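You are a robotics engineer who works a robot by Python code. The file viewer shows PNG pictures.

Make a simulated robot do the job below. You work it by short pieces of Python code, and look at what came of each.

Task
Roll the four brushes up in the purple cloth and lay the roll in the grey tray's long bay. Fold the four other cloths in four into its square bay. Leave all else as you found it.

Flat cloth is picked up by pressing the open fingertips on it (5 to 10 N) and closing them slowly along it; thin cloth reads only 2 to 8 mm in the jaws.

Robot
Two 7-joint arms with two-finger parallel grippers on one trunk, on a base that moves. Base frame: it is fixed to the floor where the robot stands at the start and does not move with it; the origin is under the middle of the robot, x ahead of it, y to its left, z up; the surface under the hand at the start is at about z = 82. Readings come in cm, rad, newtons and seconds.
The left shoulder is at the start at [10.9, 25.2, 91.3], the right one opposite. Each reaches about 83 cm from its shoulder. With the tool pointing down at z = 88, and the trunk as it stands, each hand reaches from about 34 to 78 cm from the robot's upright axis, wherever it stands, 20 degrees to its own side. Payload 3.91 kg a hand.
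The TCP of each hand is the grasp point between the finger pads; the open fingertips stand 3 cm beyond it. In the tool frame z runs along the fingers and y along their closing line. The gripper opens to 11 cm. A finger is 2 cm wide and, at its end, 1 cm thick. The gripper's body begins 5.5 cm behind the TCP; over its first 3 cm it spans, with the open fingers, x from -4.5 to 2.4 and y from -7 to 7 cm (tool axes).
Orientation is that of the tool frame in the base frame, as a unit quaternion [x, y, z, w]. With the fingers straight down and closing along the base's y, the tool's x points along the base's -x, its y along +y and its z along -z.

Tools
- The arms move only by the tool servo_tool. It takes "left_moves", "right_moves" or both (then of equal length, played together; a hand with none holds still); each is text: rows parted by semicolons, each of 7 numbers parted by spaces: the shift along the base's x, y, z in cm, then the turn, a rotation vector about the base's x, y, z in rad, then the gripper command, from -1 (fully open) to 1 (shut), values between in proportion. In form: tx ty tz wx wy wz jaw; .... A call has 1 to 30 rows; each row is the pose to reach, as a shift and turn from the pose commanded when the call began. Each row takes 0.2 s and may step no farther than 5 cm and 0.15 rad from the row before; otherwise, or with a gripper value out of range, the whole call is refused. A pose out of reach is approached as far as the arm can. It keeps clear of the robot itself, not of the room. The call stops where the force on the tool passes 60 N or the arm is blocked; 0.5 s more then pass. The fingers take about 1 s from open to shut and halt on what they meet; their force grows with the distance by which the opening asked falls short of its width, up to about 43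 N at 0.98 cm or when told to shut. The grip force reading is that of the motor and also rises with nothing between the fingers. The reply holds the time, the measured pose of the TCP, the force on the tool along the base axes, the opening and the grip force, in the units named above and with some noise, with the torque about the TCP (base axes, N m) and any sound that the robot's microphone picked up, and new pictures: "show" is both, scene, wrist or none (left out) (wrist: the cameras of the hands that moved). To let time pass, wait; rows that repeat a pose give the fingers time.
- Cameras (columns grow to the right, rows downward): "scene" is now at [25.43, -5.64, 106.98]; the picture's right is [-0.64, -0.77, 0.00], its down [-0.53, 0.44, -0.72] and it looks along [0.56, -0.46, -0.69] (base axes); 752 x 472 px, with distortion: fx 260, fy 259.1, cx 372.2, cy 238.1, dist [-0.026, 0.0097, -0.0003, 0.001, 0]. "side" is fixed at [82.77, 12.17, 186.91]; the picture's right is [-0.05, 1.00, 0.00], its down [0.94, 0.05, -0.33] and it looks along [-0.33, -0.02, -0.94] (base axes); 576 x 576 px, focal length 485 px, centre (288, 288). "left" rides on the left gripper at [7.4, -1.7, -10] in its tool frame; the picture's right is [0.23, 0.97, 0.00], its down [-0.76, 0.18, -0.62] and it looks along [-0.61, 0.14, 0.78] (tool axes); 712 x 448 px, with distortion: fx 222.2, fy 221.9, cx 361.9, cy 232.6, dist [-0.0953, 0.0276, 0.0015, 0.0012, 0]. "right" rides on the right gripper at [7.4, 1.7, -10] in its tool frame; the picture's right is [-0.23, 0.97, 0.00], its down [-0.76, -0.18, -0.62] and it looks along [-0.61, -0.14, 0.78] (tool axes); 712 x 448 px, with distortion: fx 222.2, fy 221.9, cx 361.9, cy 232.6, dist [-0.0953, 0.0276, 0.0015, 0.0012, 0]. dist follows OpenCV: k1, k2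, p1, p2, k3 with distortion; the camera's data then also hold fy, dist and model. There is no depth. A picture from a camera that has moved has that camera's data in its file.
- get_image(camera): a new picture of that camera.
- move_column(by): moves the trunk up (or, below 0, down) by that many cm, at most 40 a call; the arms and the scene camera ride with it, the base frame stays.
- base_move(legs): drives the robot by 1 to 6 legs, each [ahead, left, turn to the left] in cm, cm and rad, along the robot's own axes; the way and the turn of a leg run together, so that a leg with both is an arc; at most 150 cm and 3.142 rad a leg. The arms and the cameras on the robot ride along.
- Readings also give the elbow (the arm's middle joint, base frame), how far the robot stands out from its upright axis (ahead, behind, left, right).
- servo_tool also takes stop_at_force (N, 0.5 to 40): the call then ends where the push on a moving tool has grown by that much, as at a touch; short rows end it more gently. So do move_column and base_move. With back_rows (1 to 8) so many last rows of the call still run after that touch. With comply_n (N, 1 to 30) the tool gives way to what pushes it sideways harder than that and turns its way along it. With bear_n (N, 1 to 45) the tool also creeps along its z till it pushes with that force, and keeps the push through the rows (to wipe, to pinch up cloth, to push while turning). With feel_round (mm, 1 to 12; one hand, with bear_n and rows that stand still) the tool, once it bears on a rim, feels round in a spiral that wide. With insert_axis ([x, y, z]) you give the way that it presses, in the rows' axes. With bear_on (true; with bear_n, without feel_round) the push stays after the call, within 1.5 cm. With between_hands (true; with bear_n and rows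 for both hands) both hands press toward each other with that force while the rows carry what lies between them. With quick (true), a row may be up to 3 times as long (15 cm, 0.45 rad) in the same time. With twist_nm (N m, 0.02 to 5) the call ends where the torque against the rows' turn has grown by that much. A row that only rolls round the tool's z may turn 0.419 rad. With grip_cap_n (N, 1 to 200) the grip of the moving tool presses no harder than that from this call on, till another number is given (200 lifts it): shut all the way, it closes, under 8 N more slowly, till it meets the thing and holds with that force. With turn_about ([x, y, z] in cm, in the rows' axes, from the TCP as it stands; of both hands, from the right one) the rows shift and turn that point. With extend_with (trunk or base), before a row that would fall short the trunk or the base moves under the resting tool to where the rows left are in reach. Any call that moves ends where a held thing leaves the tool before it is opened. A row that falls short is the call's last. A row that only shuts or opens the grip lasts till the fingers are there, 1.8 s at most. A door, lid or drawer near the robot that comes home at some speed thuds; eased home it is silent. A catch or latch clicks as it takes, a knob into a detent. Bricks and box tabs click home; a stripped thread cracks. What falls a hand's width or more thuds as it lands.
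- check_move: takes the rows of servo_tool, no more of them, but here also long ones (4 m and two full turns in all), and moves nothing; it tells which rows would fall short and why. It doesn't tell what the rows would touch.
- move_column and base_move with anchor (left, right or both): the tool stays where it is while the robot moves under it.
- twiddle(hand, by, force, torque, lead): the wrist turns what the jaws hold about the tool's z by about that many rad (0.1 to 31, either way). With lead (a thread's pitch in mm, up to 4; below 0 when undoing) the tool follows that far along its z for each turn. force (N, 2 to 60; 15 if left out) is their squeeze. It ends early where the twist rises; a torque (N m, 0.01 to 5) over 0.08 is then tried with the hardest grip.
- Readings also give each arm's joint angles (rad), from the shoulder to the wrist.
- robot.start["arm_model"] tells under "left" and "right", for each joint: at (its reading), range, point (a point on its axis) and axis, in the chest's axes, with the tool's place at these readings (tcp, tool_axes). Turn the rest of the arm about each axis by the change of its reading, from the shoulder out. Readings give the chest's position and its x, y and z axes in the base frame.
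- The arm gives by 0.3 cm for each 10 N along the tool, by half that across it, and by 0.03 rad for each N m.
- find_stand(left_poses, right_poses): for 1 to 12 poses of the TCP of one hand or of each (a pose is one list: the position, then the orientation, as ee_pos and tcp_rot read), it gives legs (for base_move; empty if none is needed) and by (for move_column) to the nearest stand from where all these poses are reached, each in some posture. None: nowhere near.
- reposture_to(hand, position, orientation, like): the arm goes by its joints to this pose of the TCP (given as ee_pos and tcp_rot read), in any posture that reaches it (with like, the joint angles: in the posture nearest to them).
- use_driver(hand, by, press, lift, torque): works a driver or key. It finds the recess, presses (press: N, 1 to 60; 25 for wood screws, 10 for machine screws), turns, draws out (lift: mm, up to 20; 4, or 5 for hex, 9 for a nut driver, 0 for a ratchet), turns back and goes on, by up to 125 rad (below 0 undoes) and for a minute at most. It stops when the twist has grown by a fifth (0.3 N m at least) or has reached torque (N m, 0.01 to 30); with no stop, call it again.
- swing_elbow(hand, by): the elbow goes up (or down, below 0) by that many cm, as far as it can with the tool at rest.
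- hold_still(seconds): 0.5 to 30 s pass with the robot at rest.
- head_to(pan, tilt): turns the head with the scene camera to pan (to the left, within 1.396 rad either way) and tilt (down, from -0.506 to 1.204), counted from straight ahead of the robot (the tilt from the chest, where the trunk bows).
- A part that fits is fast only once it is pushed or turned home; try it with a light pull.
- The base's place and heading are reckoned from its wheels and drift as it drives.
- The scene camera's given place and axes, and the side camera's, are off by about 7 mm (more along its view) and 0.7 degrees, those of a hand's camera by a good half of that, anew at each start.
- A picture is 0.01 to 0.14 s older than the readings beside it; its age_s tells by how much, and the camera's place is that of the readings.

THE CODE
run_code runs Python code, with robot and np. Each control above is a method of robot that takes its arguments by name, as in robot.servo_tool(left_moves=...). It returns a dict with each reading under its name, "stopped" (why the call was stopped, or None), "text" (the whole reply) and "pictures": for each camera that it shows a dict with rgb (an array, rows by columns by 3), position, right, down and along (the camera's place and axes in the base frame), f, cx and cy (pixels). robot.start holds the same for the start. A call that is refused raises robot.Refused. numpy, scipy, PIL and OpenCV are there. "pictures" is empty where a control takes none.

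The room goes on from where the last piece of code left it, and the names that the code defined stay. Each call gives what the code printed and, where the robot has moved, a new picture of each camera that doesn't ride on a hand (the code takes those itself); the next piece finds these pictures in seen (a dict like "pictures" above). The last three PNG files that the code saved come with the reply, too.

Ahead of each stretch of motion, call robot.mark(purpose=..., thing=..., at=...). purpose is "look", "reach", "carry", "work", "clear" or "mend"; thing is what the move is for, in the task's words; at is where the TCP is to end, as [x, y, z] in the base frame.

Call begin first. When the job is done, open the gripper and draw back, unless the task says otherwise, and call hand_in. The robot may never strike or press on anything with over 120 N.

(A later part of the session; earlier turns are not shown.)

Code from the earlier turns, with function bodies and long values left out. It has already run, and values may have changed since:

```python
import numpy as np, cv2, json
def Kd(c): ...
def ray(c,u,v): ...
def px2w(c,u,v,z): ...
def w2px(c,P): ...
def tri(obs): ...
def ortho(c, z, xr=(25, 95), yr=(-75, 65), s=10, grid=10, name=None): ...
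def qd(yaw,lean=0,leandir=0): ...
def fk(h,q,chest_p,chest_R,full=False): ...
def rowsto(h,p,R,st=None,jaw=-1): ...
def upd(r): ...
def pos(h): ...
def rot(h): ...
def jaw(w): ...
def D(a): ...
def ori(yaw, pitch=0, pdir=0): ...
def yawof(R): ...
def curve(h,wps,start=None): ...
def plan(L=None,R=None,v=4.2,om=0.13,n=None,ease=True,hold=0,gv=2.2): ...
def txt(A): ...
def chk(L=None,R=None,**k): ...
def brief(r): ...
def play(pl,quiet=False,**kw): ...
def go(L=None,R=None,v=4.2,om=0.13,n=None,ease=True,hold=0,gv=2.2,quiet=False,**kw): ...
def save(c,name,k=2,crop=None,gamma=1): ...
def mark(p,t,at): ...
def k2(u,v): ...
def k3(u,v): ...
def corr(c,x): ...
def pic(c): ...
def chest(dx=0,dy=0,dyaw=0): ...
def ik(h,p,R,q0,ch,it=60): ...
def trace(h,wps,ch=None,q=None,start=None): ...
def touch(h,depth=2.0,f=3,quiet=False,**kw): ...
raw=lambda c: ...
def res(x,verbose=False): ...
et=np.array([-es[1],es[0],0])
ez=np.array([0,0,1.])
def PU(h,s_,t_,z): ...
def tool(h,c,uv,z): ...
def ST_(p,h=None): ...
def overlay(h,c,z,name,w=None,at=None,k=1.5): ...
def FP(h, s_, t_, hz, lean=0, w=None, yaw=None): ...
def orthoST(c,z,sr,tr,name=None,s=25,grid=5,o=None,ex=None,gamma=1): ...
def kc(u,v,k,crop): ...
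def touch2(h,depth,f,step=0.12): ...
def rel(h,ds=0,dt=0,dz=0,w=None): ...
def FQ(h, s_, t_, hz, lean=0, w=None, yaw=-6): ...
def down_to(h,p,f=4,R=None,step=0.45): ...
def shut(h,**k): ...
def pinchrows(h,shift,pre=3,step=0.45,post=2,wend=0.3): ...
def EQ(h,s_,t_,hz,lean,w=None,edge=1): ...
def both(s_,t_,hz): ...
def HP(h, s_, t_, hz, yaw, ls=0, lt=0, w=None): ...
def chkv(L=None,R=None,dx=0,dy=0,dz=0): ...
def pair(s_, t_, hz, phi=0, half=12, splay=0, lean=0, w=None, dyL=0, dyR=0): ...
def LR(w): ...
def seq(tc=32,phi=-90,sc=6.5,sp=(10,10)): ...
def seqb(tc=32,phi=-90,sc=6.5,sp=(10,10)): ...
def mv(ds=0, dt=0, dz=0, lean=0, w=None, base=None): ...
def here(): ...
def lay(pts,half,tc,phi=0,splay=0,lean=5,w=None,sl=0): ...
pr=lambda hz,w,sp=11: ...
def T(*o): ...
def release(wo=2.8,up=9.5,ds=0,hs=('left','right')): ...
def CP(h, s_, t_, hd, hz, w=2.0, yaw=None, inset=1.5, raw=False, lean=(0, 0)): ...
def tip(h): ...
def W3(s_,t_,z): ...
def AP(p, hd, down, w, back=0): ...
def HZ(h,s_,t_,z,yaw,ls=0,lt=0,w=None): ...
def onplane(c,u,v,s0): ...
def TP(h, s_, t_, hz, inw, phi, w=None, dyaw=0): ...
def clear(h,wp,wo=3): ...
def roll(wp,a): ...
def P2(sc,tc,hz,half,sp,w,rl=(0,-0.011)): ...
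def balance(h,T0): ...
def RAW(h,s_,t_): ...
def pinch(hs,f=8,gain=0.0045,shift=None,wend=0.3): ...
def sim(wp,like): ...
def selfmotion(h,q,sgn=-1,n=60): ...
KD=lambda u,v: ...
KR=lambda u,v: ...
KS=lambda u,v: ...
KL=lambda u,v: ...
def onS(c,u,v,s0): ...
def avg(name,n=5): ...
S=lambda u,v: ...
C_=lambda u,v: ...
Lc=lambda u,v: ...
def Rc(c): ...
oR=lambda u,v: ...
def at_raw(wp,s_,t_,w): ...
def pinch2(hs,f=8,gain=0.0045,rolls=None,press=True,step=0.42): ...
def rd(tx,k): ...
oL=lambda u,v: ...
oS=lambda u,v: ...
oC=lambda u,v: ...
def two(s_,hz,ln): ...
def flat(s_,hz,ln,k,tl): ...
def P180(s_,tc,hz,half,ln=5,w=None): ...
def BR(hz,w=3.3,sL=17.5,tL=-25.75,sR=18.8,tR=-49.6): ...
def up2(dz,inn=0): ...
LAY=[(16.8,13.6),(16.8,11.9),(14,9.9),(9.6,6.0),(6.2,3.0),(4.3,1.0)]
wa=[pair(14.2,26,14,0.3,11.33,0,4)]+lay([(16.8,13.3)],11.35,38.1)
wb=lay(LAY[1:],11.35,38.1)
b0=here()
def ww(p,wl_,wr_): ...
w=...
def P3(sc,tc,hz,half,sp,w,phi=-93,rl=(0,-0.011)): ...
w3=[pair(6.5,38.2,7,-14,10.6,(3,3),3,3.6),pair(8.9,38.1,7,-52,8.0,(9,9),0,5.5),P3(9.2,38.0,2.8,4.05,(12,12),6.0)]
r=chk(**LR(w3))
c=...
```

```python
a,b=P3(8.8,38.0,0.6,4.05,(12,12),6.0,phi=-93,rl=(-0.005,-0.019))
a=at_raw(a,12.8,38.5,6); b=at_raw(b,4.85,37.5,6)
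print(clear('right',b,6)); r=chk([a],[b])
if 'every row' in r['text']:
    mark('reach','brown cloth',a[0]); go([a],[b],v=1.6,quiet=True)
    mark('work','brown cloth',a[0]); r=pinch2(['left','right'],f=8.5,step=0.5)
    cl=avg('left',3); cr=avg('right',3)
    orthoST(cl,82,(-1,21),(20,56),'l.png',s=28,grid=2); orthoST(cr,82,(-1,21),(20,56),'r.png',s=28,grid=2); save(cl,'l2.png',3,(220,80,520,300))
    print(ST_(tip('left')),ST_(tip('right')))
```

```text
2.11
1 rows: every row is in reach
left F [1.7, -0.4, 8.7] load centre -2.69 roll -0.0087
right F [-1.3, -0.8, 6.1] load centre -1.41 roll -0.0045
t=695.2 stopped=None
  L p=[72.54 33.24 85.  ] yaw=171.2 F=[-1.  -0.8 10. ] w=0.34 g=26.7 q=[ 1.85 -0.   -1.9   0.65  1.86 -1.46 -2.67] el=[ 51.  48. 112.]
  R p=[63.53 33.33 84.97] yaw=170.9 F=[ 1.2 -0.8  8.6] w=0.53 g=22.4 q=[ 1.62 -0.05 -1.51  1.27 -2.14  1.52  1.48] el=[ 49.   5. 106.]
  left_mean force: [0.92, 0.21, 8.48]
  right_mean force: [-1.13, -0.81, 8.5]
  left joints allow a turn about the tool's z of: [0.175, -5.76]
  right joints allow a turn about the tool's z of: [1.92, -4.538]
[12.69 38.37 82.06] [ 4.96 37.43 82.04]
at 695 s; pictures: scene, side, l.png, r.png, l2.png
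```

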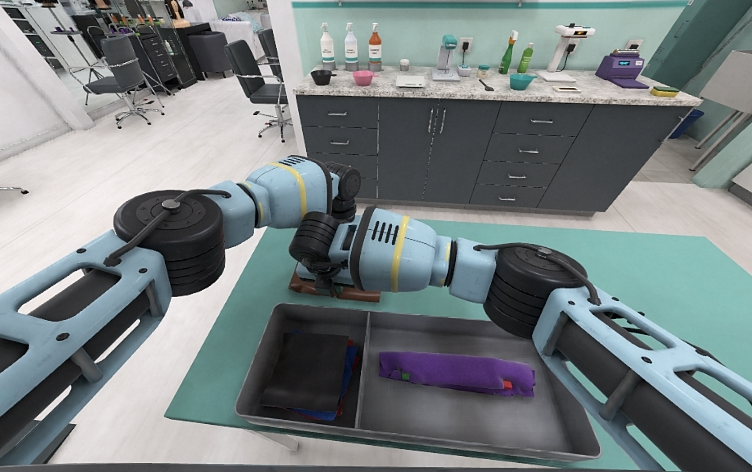

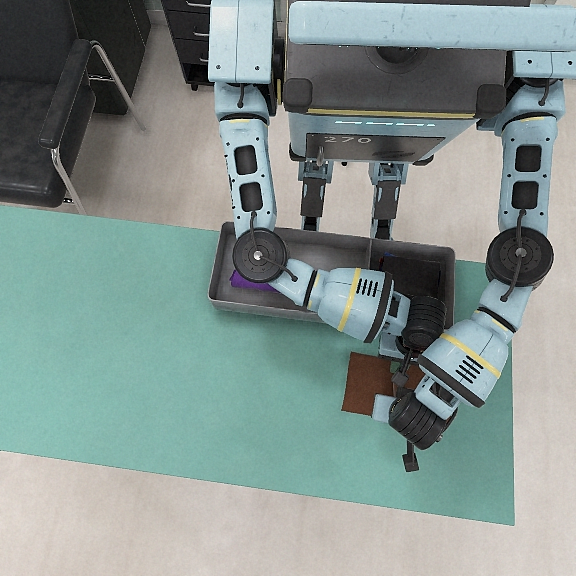

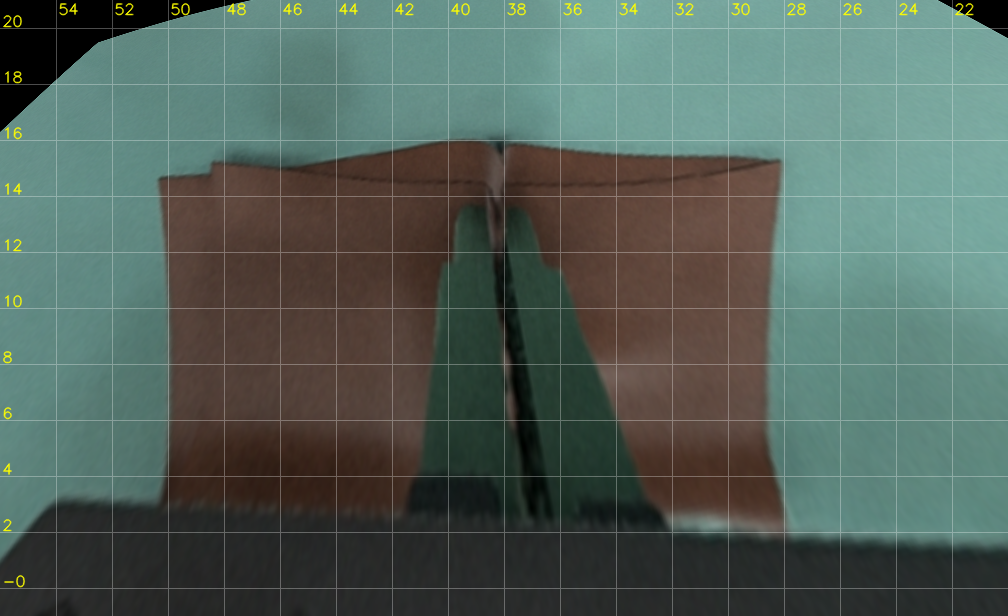

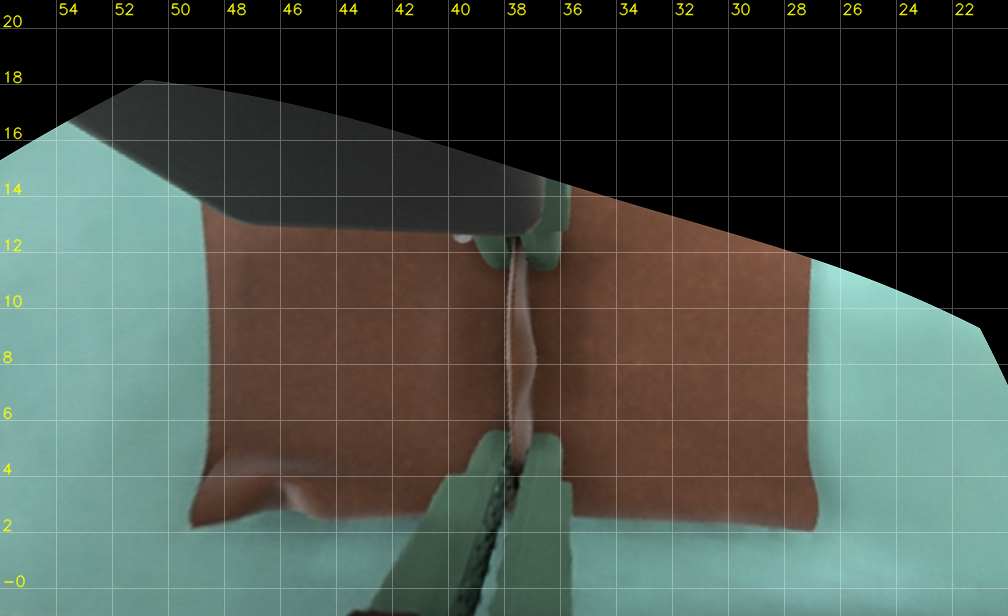

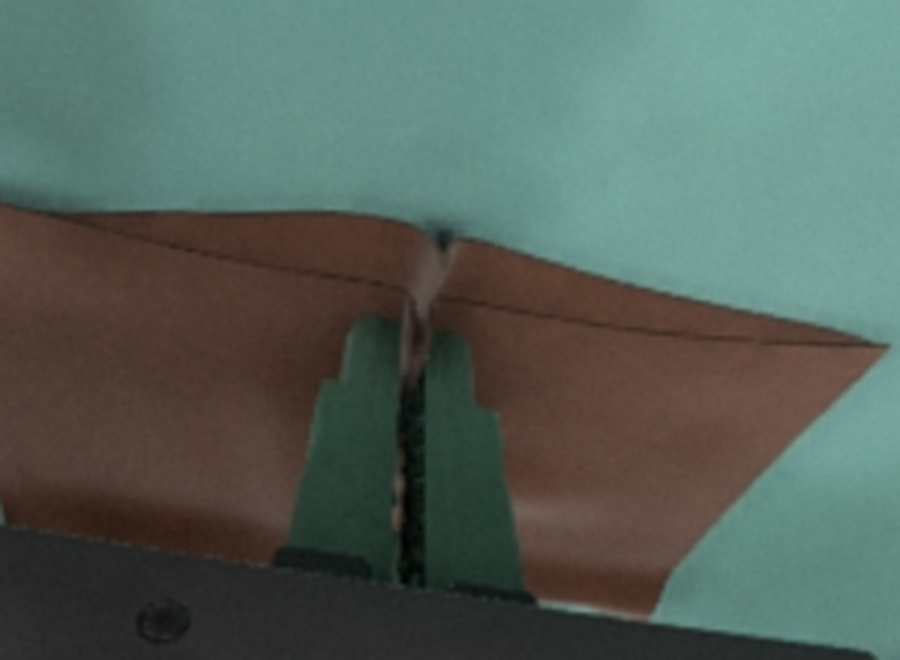

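```python
sp=(12.3,12.2)
w=[pair(9.05,37.62,1.2,-91,3.74,(12,12),0,None,-1.7,-2),pair(9.0,37.62,5,-91,3.73,(12,12),0,None,-1,-1),pair(8.6,37.7,11.4,-86,3.71,(12,12)),pair(6.3,37.8,13.2,-45,3.61,sp),pair(3,37.8,13.2,0,3.52,sp,2)]
print([(clear('left',a,1),clear('right',b,1)) for a,b in w])
r=chk(**LR(w),v=2.6,om=0.12)
if 'every row' in r['text']:
    mark('work','brown cloth',w[-1][0][0]); go(**LR(w),v=2.6,om=0.12)
    cl=avg('left',3); cr=avg('right',3); save(cl,'l.png',4,(250,40,480,260),gamma=0.7); save(cr,'r.png',3,(220,0,520,260))
    c=avg('scene',4); save(c,'s.png',6,(250,210,400,330),gamma=0.8)
```

```text
[(np.float64(13.32), np.float64(2.53)), (np.float64(14.75), np.float64(5.86)), (np.float64(16.14), np.float64(9.13)), (np.float64(13.23), np.float64(9.48)), (np.float64(9.11), np.float64(9.25))]
19 rows: right hand would fall short: row 1 (row 1: the arm would meet the other arm; short by 1.1 cm and 0.017 rad; the last pose is in reach with the trunk moved by -5.0 cm; with extend_with the robot looks for a place from which the rows are in reach)
at 695 s; pictures: scene, side
```

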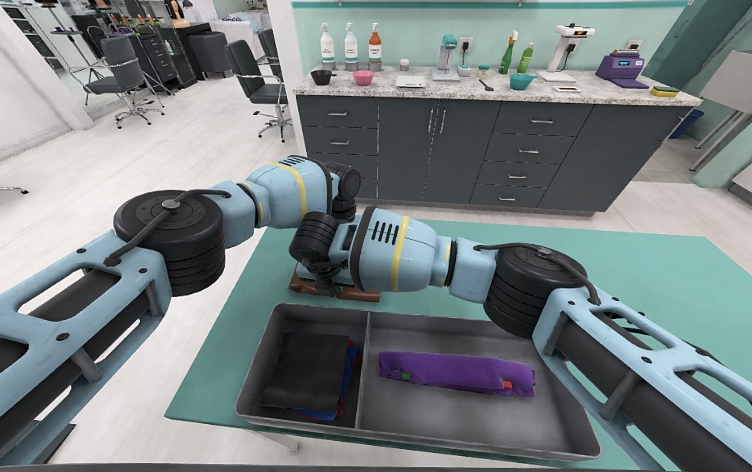

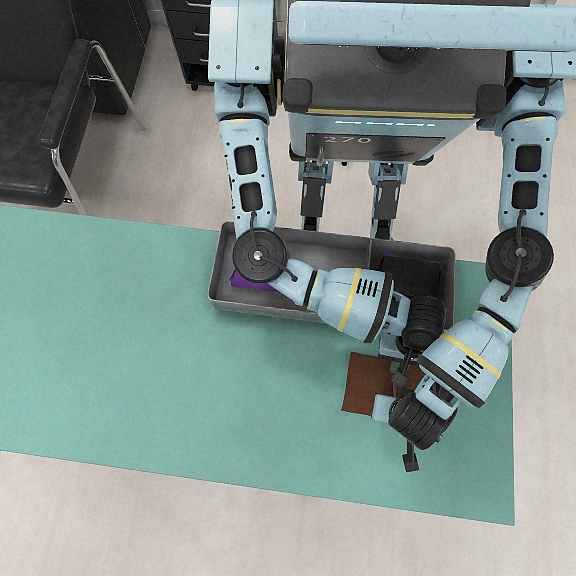

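```python
w=[pair(9.05,37.62,1.5,-91,3.76,(12.6,12.6),0,None,-1.2,-1.5),pair(9.0,37.62,5,-91,3.74,(12.6,12.5),0,None,-0.5,-0.5),pair(8.6,37.7,11.4,-86,3.71,(12.4,12.3)),pair(6.3,37.8,13.2,-45,3.61,sp),pair(3,37.8,13.2,0,3.53,sp,2)]
r=chk(**LR(w),v=2.6,om=0.12)
if 'every row' in r['text']:
    mark('work','brown cloth',w[-1][0][0]); go(**LR(w),v=2.6,om=0.12)
    cl=avg('left',3); cr=avg('right',3); save(cl,'l.png',4,(250,40,480,260),gamma=0.7); save(cr,'r.png',3,(220,0,520,260))
    c=avg('scene',4); save(c,'s.png',6,(250,210,400,330),gamma=0.8)
```

```text
19 rows: every row is in reach
t=699.4 stopped=None
  L p=[62.54 38.89 97.34] yaw=-96.5 F=[0.1 0.  0. ] w=0.30 g=26.8 q=[ 2.26  0.62 -1.98  1.78  1.85 -1.09 -0.62] el=[ 46.  68. 124.]
  R p=[61.39 29.5  97.61] yaw=-95.4 F=[-0.7  0.   0.6] w=0.34 g=25.0 q=[ 1.81  0.21 -1.38  1.59 -1.74  1.51 -0.12] el=[ 51.  -4. 112.]
  left joints allow a turn about the tool's z of: [2.269, -3.84]
  right joints allow a turn about the tool's z of: [3.316, -2.793]
at 700 s; pictures: scene, side, l.png, r.png, s.png
```

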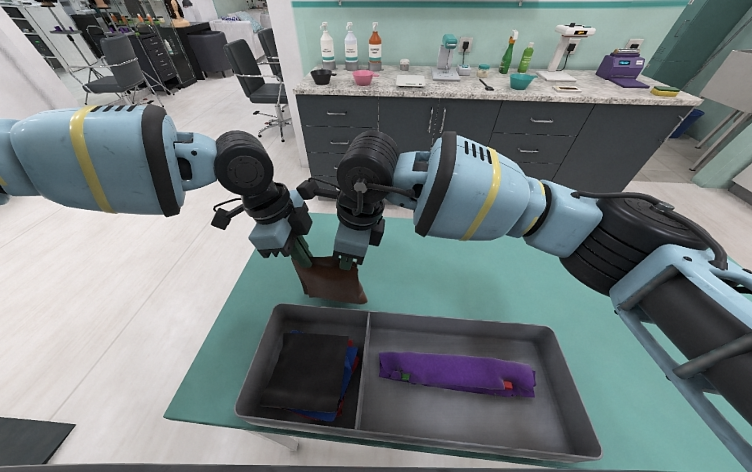

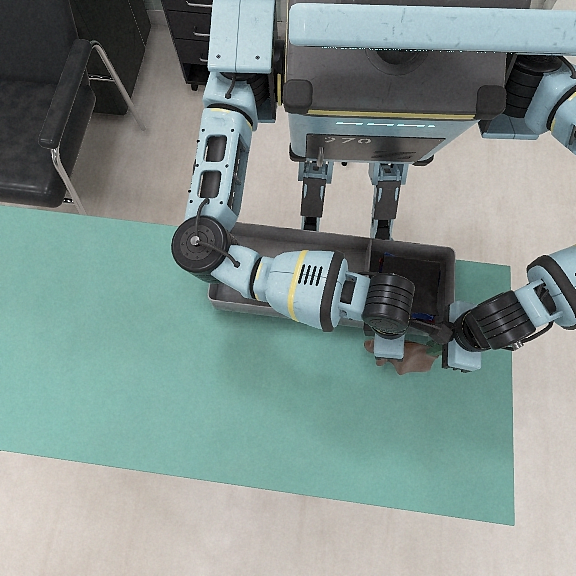

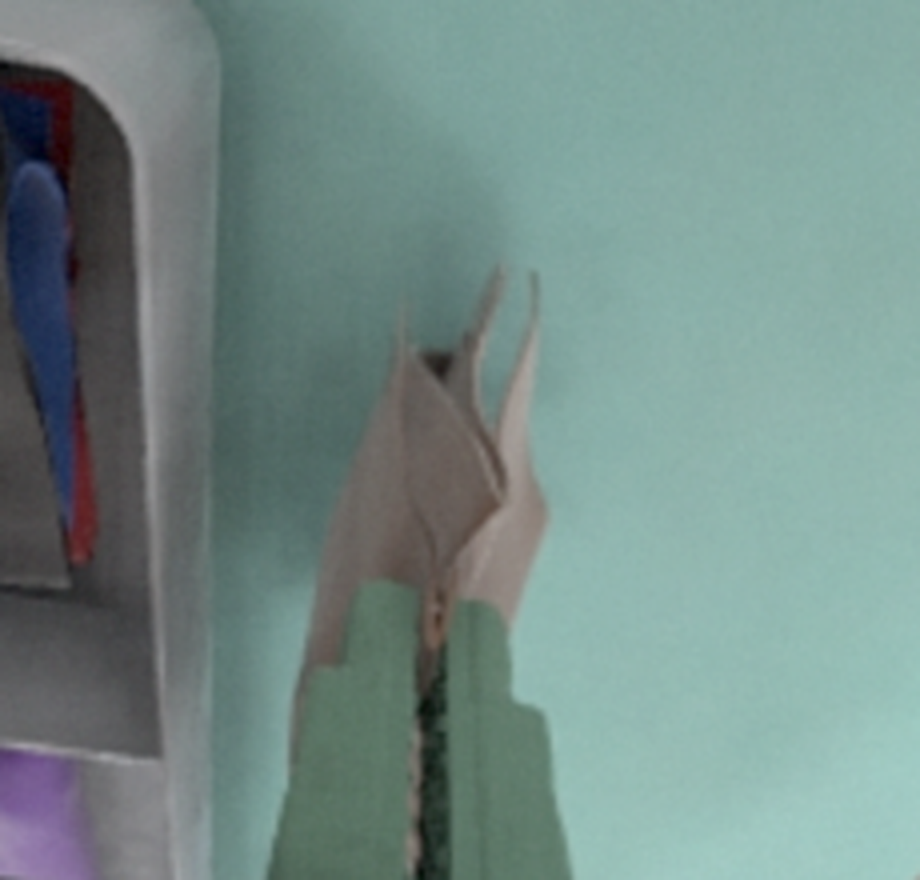

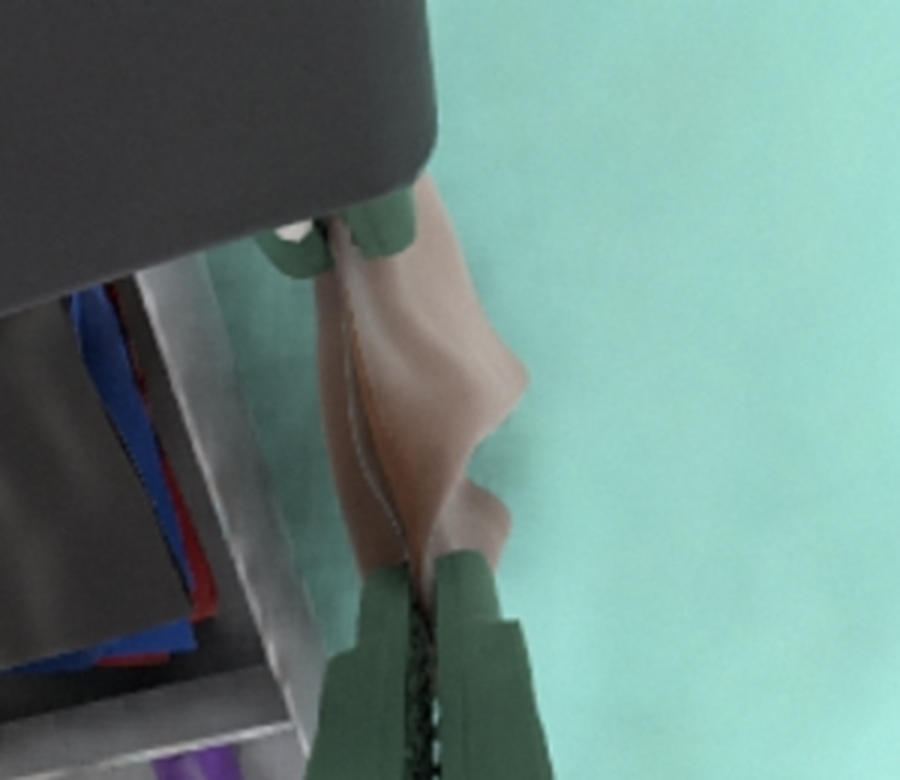

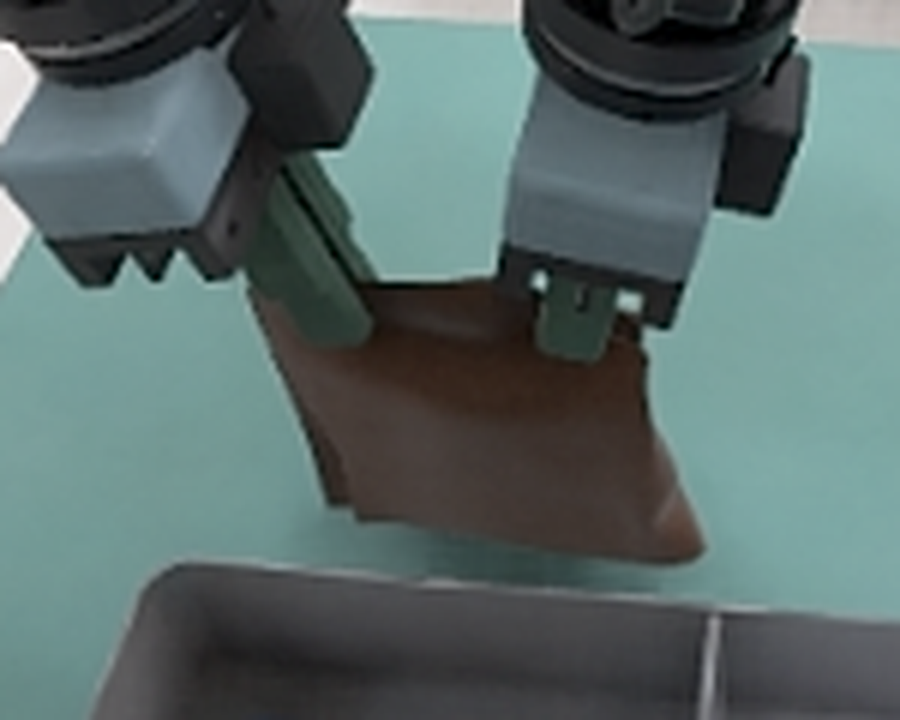

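```python
cl=avg('left',10); cs=avg('scene',8); cd=avg('side',8)
save(cl,'l.png',8,(320,90,420,220),gamma=0.7); save(cd,'d.png',9,(350,320,460,390),gamma=0.7)
tl=tip('left')
for dt in (0,1,2.2,3.7):
    print(dt,[tuple(((w2px(cl,np.array([tl+dt*et+dz*ez]))[0]-[320,90])*8).round()) for dz in (2.7,1.5,0,-2,-4,-6,-10,-12)])
```

```text
0 [(np.float64(279.0), np.float64(1127.0)), (np.float64(284.0), np.float64(1008.0)), (np.float64(289.0), np.float64(877.0)), (np.float64(296.0), np.float64(728.0)), (np.float64(301.0), np.float64(602.0)), (np.float64(306.0), np.float64(494.0)), (np.float64(314.0), np.float64(319.0)), (np.float64(317.0), np.float64(248.0))]
1 [(np.float64(306.0), np.float64(1038.0)), (np.float64(310.0), np.float64(918.0)), (np.float64(314.0), np.float64(787.0)), (np.float64(318.0), np.float64(638.0)), (np.float64(322.0), np.float64(514.0)), (np.float64(326.0), np.float64(409.0)), (np.float64(331.0), np.float64(240.0)), (np.float64(334.0), np.float64(172.0))]
2.2 [(np.float64(343.0), np.float64(916.0)), (np.float64(345.0), np.float64(795.0)), (np.float64(347.0), np.float64(665.0)), (np.float64(349.0), np.float64(519.0)), (np.float64(350.0), np.float64(399.0)), (np.float64(352.0), np.float64(298.0)), (np.float64(354.0), np.float64(138.0)), (np.float64(355.0), np.float64(74.0))]
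3.7 [(np.float64(399.0), np.float64(734.0)), (np.float64(397.0), np.float64(615.0)), (np.float64(394.0), np.float64(488.0)), (np.float64(392.0), np.float64(350.0)), (np.float64(390.0), np.float64(237.0)), (np.float64(388.0), np.float64(144.0)), (np.float64(385.0), np.float64(-1.0)), (np.float64(384.0), np.float64(-59.0))]
at 701 s; pictures: l.png, d.png
```

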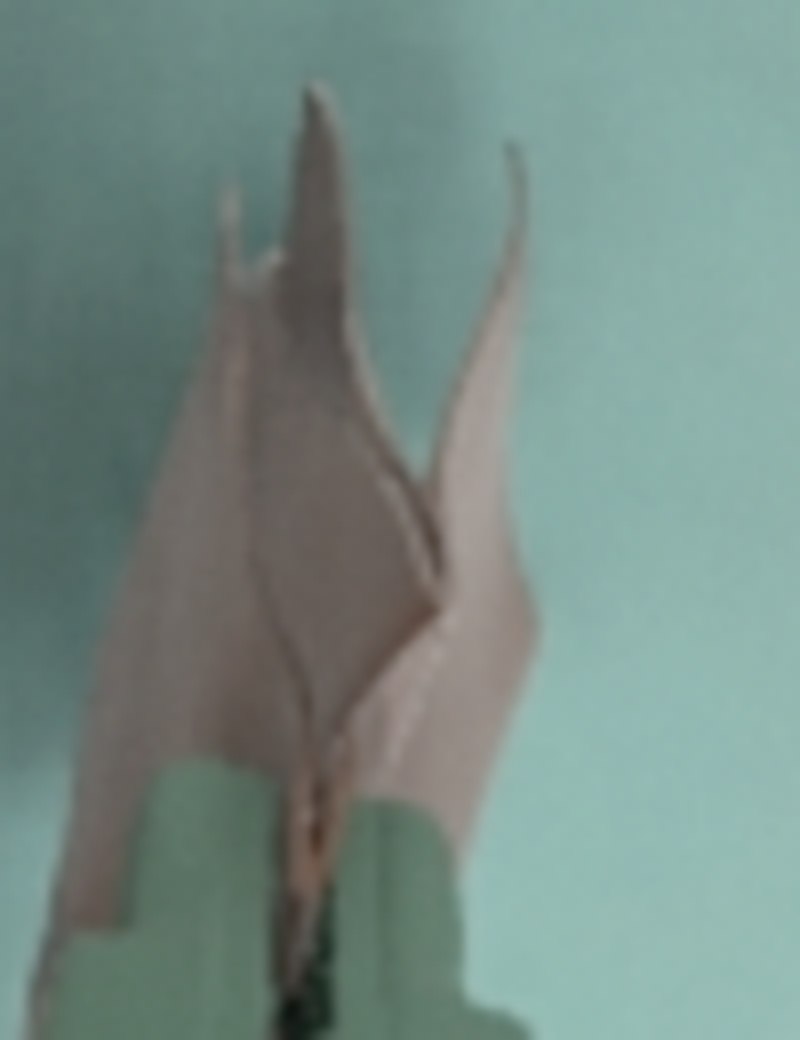

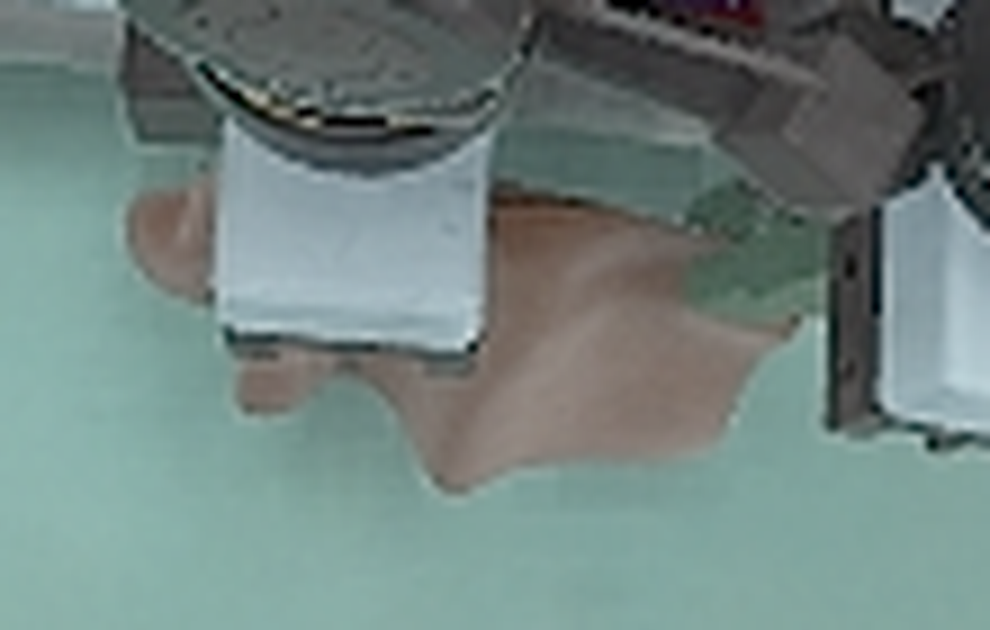

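```python
cr=avg('right',6); z=tip('right')[2]
orthoST(cr,z,(-3,9),(28,48),'r.png',s=45,grid=1)
print(z,ST_(tip('left')),ST_(tip('right')))
```

```text
94.68094437459303 [ 2.87 42.26 94.41] [ 2.69 34.1  94.68]
at 701 s; pictures: r.png
```

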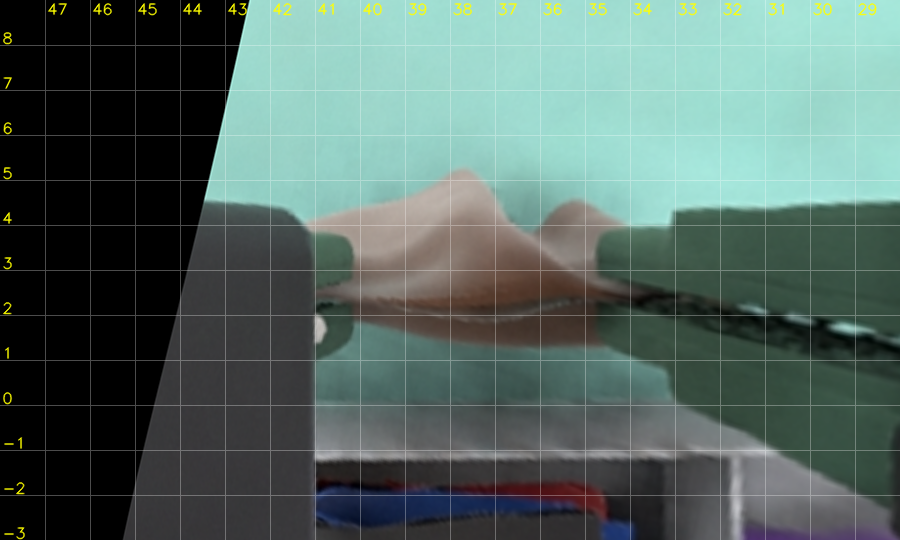

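```python
w=[pair(1.0,37.9,13.2,0,3.77,sp,2)]
mark('carry','brown cloth',w[-1][0][0]); go(**LR(w),v=1.0)
cl=avg('left',6); cr=avg('right',6); cs=avg('scene',6)
save(cl,'l.png',6,(300,70,440,220),gamma=0.7); orthoST(cr,tip('right')[2],(-5,7),(28,48),'r.png',s=45,grid=1); save(cs,'s.png',6,(250,210,400,330),gamma=0.8)
```

```text
t=701.9 stopped=None
  L p=[60.61 39.2  97.76] yaw=-96.7 F=[-0.5 -3.7  0.4] w=0.30 g=26.9 q=[ 2.3   0.65 -2.    1.87  1.85 -1.07 -0.59] el=[ 45.  69. 124.]
  R p=[59.26 29.58 97.93] yaw=-95.5 F=[-0.3  3.4  0.1] w=0.34 g=25.0 q=[ 1.81  0.23 -1.38  1.68 -1.75  1.52 -0.05] el=[ 51.  -4. 112.]
  left joints allow a turn about the tool's z of: [2.443, -3.84]
  right joints allow a turn about the tool's z of: [3.142, -2.967]
at 702 s; pictures: scene, side, l.png, r.png, s.png
```

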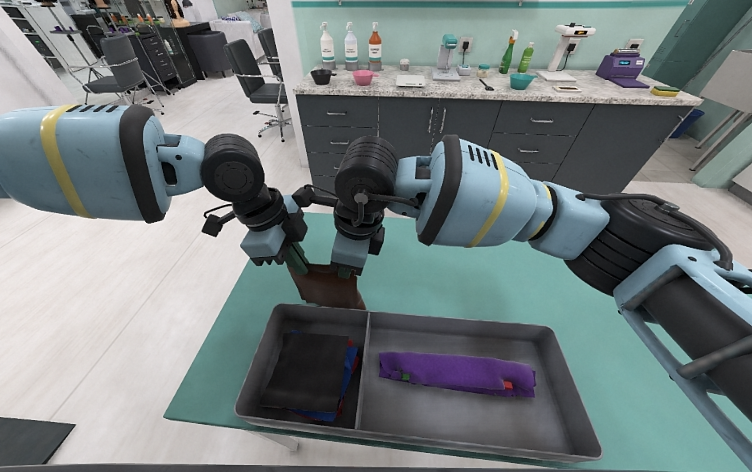

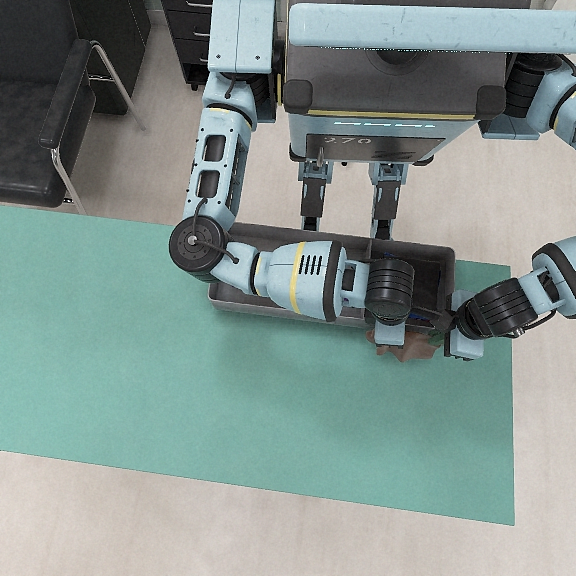

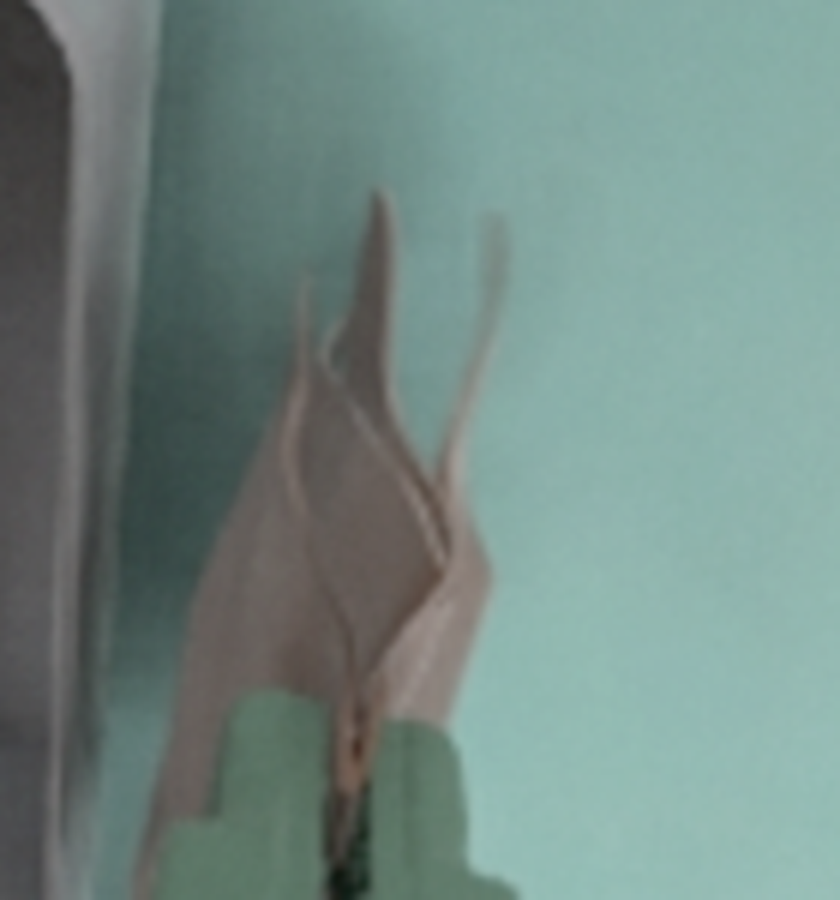

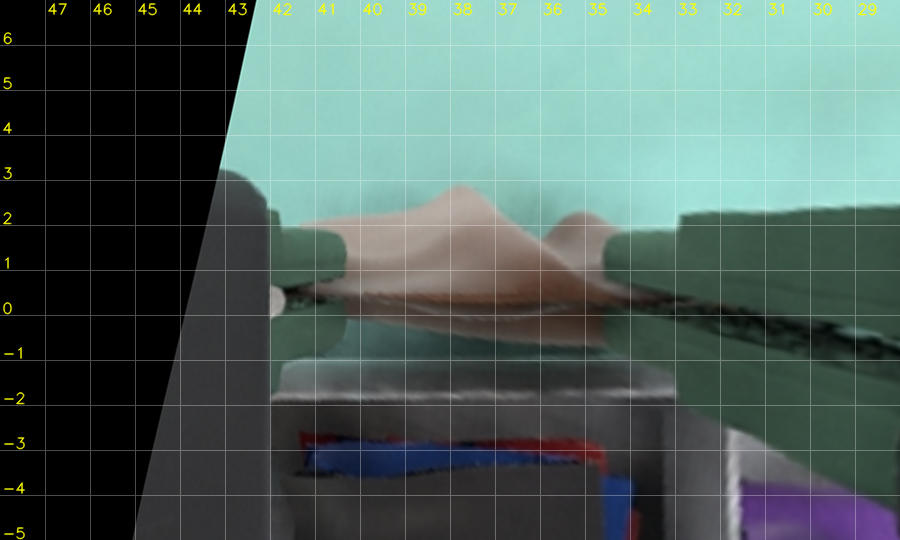

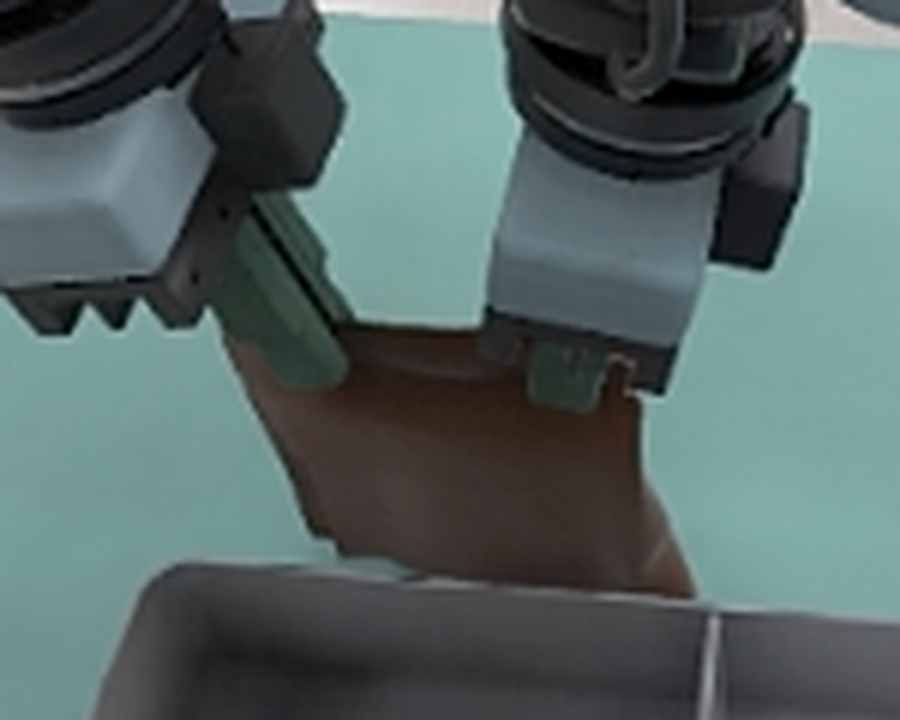

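```python
cd=avg('side',2)
p,e=tri([(cs,367.5,301.7),(cd,364.4,345)]); print('lower right corner',ST_(p),e)
BAY4=[(-3,11.4),(-9,9.6),(-13,8.1),(-15.4,6.2),(-16.5,4.3)]
w2=[pair(s_,38.1,z,0,3.66,sp,2) for s_,z in BAY4]
print([(clear('left',a,1),clear('right',b,1)) for a,b in w2])
r=chk(**LR(w2),v=1.8)
if 'every row' in r['text'] and ST_(p)[1]>29.8:
    mark('carry','brown cloth',w2[-1][0][0]); r=go(**LR(w2),v=1.8)
    c=avg('left',3); save(c,'l.png',2,gamma=0.7); c=avg('right',3); save(c,'r.png',2,gamma=0.7)
    c=avg('side',3); save(c,'s.png',6,(340,220,480,350),gamma=0.7)
```

```text
lower right corner [ 1.24 30.13 84.84] [0.09, 0.09]
[(np.float64(6.79), np.float64(6.94)), (np.float64(5.89), np.float64(6.02)), (np.float64(4.98), np.float64(4.94)), (np.float64(3.98), np.float64(3.86)), (np.float64(2.91), np.float64(2.91))]
13 rows: every row is in reach
t=705.6 stopped=None
  L p=[43.16 41.18 88.96] yaw=-96.6 F=[-0.1 -4.7  0.6] w=0.30 g=26.7 q=[ 2.2   0.81 -2.2   2.47  1.24 -0.94  0.01] el=[ 43.  73. 121.]
  R p=[41.95 31.69 89.02] yaw=-95.5 F=[-0.1  4.6  1.2] w=0.34 g=25.3 q=[ 1.62  0.16 -1.59  2.12 -2.05  1.51  0.47] el=[ 49.  -2. 105.]
  left joints allow a turn about the tool's z of: [3.142, -3.142]
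  right joints allow a turn about the tool's z of: [2.793, -3.665]
at 706 s; pictures: scene, side, l.png, r.png, s.png
```

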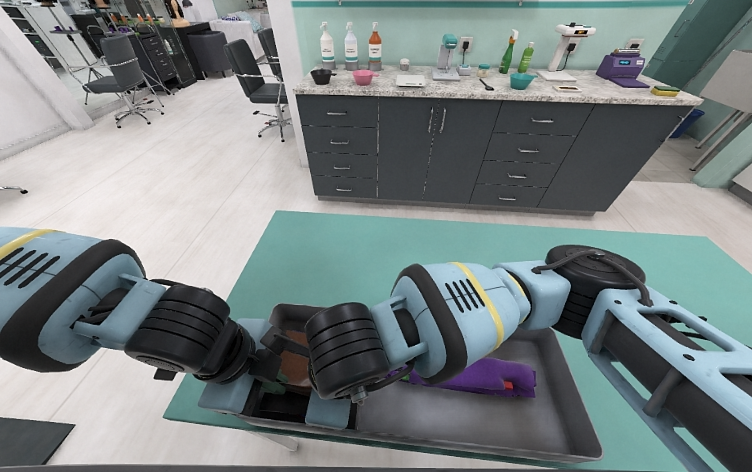

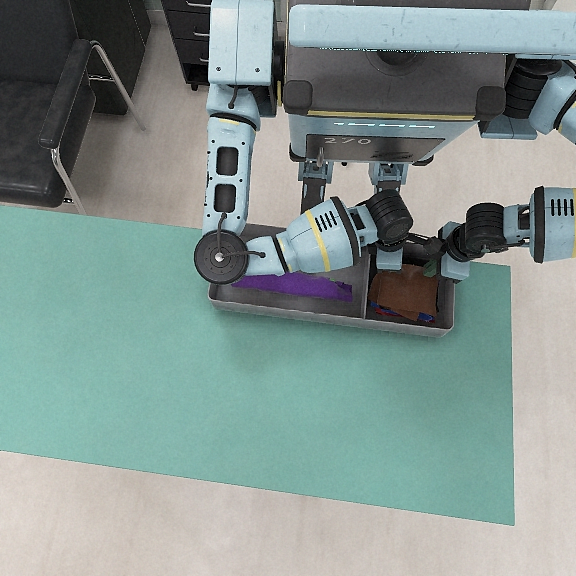

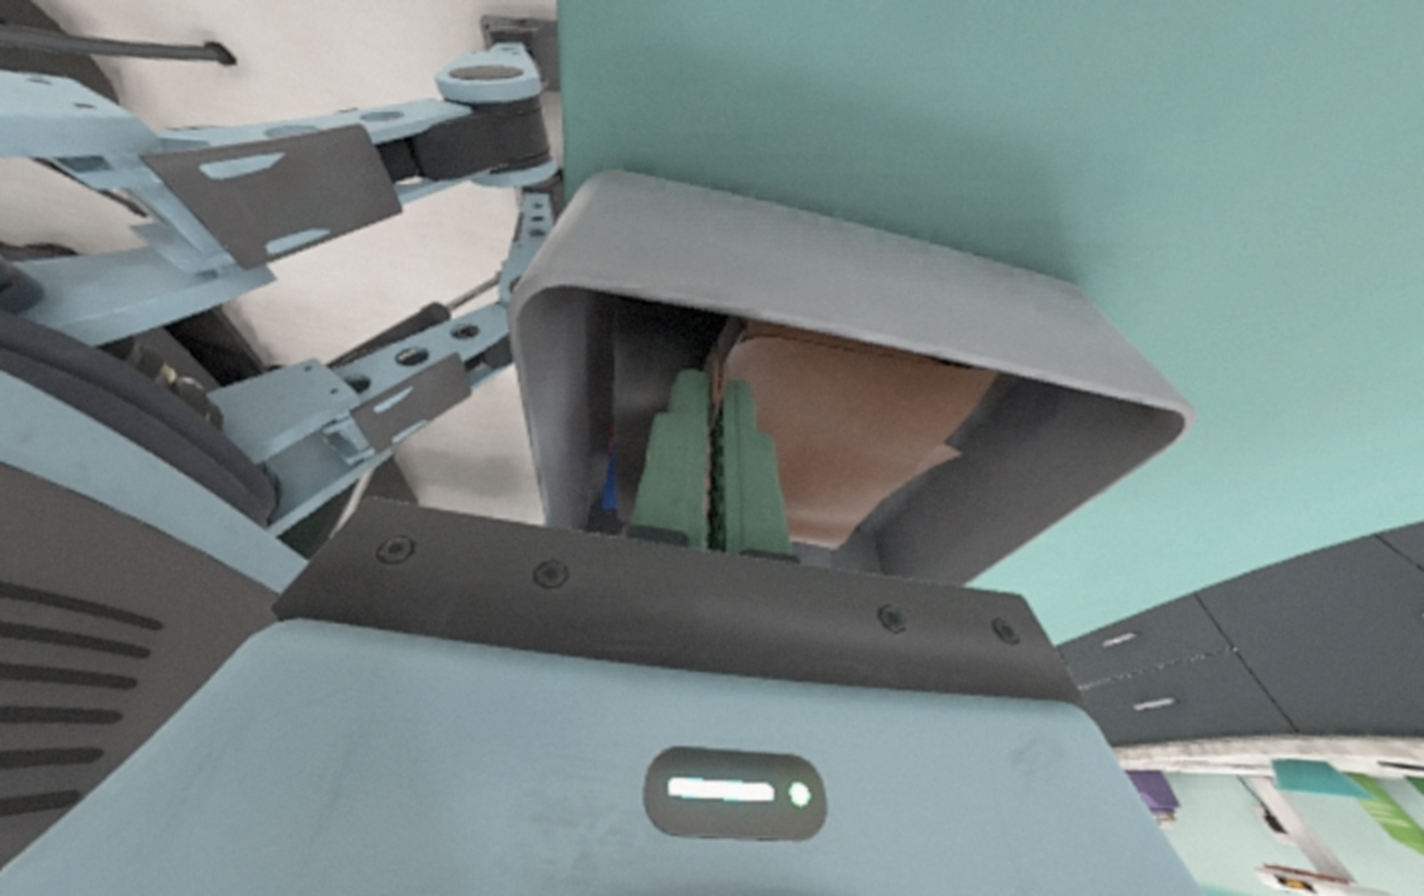

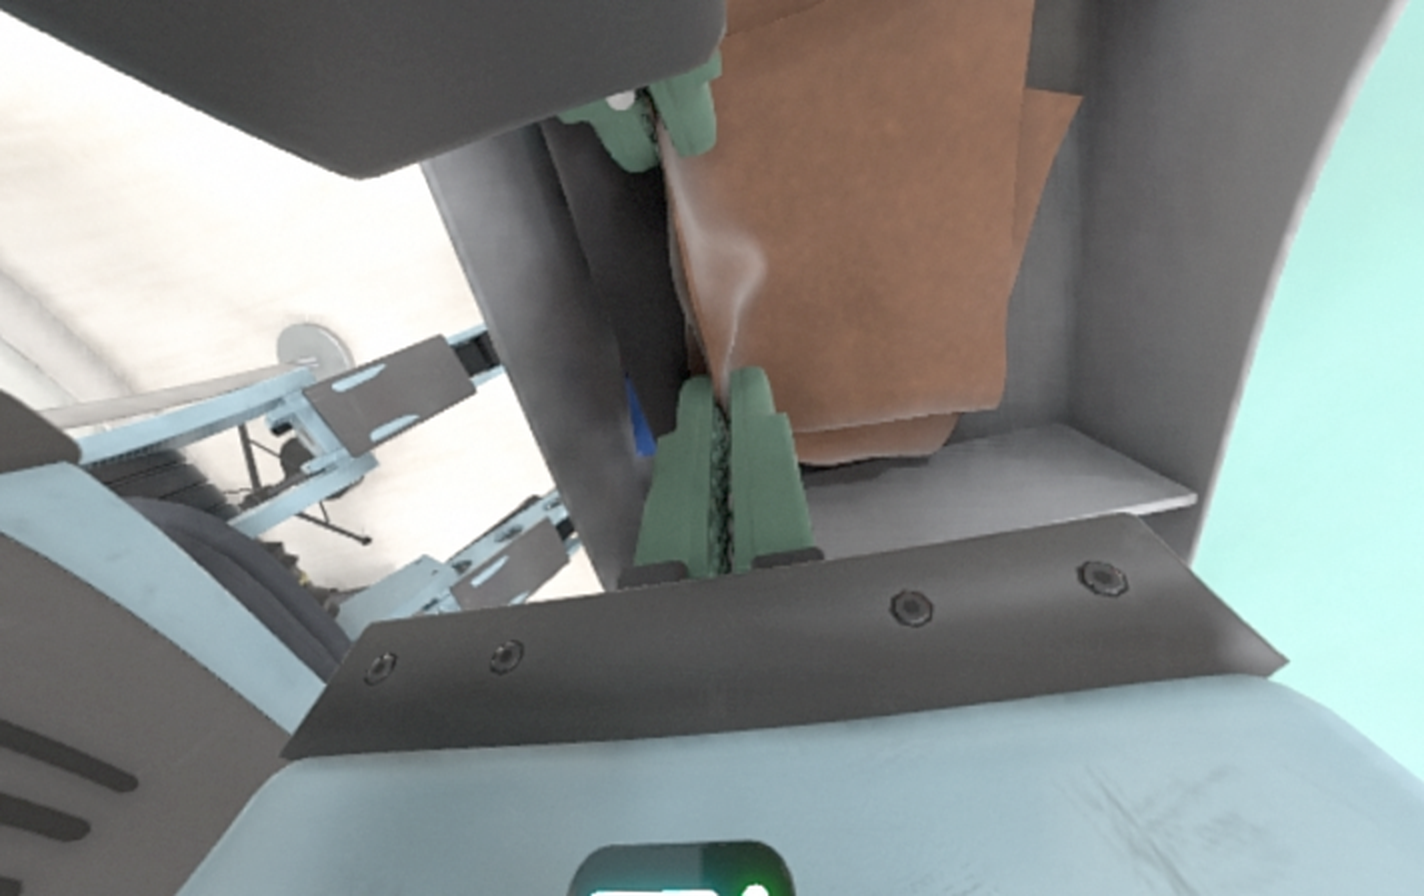

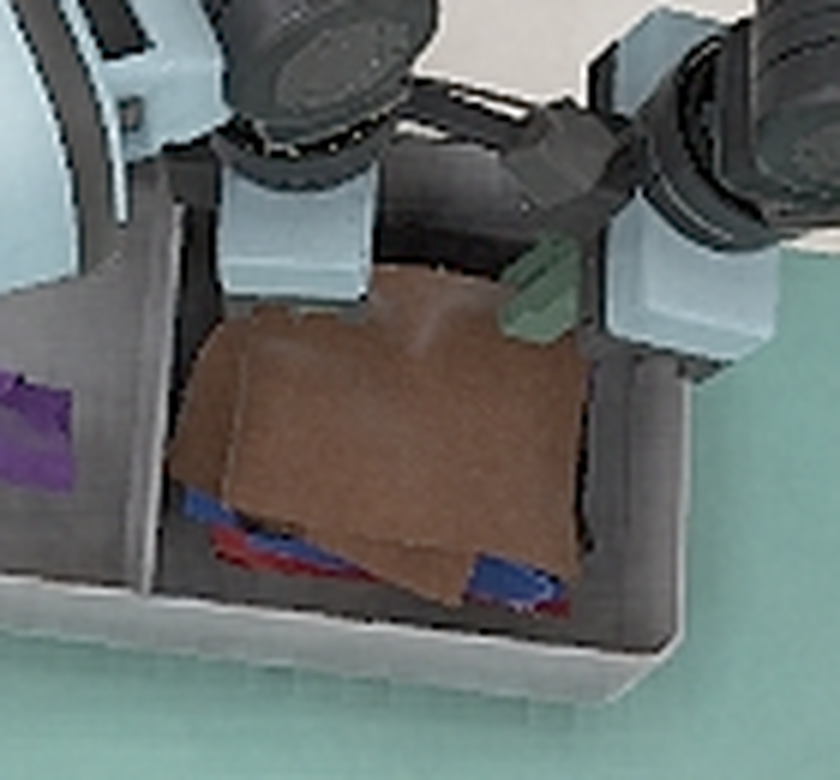

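```python
cr=avg('right',6); cl=avg('left',6); cd=avg('side',8)
orthoST(cr,84,(-23,-2),(27,49),'r.png',s=40,grid=2,gamma=0.75); orthoST(cl,84,(-23,-2),(27,49),'l.png',s=40,grid=2,gamma=0.7); orthoST(cd,84,(-23,-2),(27,49),'s.png',s=40,grid=2,gamma=0.7)
print(ST_(tip('left')),ST_(tip('right')))
```

```text
[-16.64  42.52  86.03] [-16.85  34.24  86.09]
at 706 s; pictures: r.png, l.png, s.png
```

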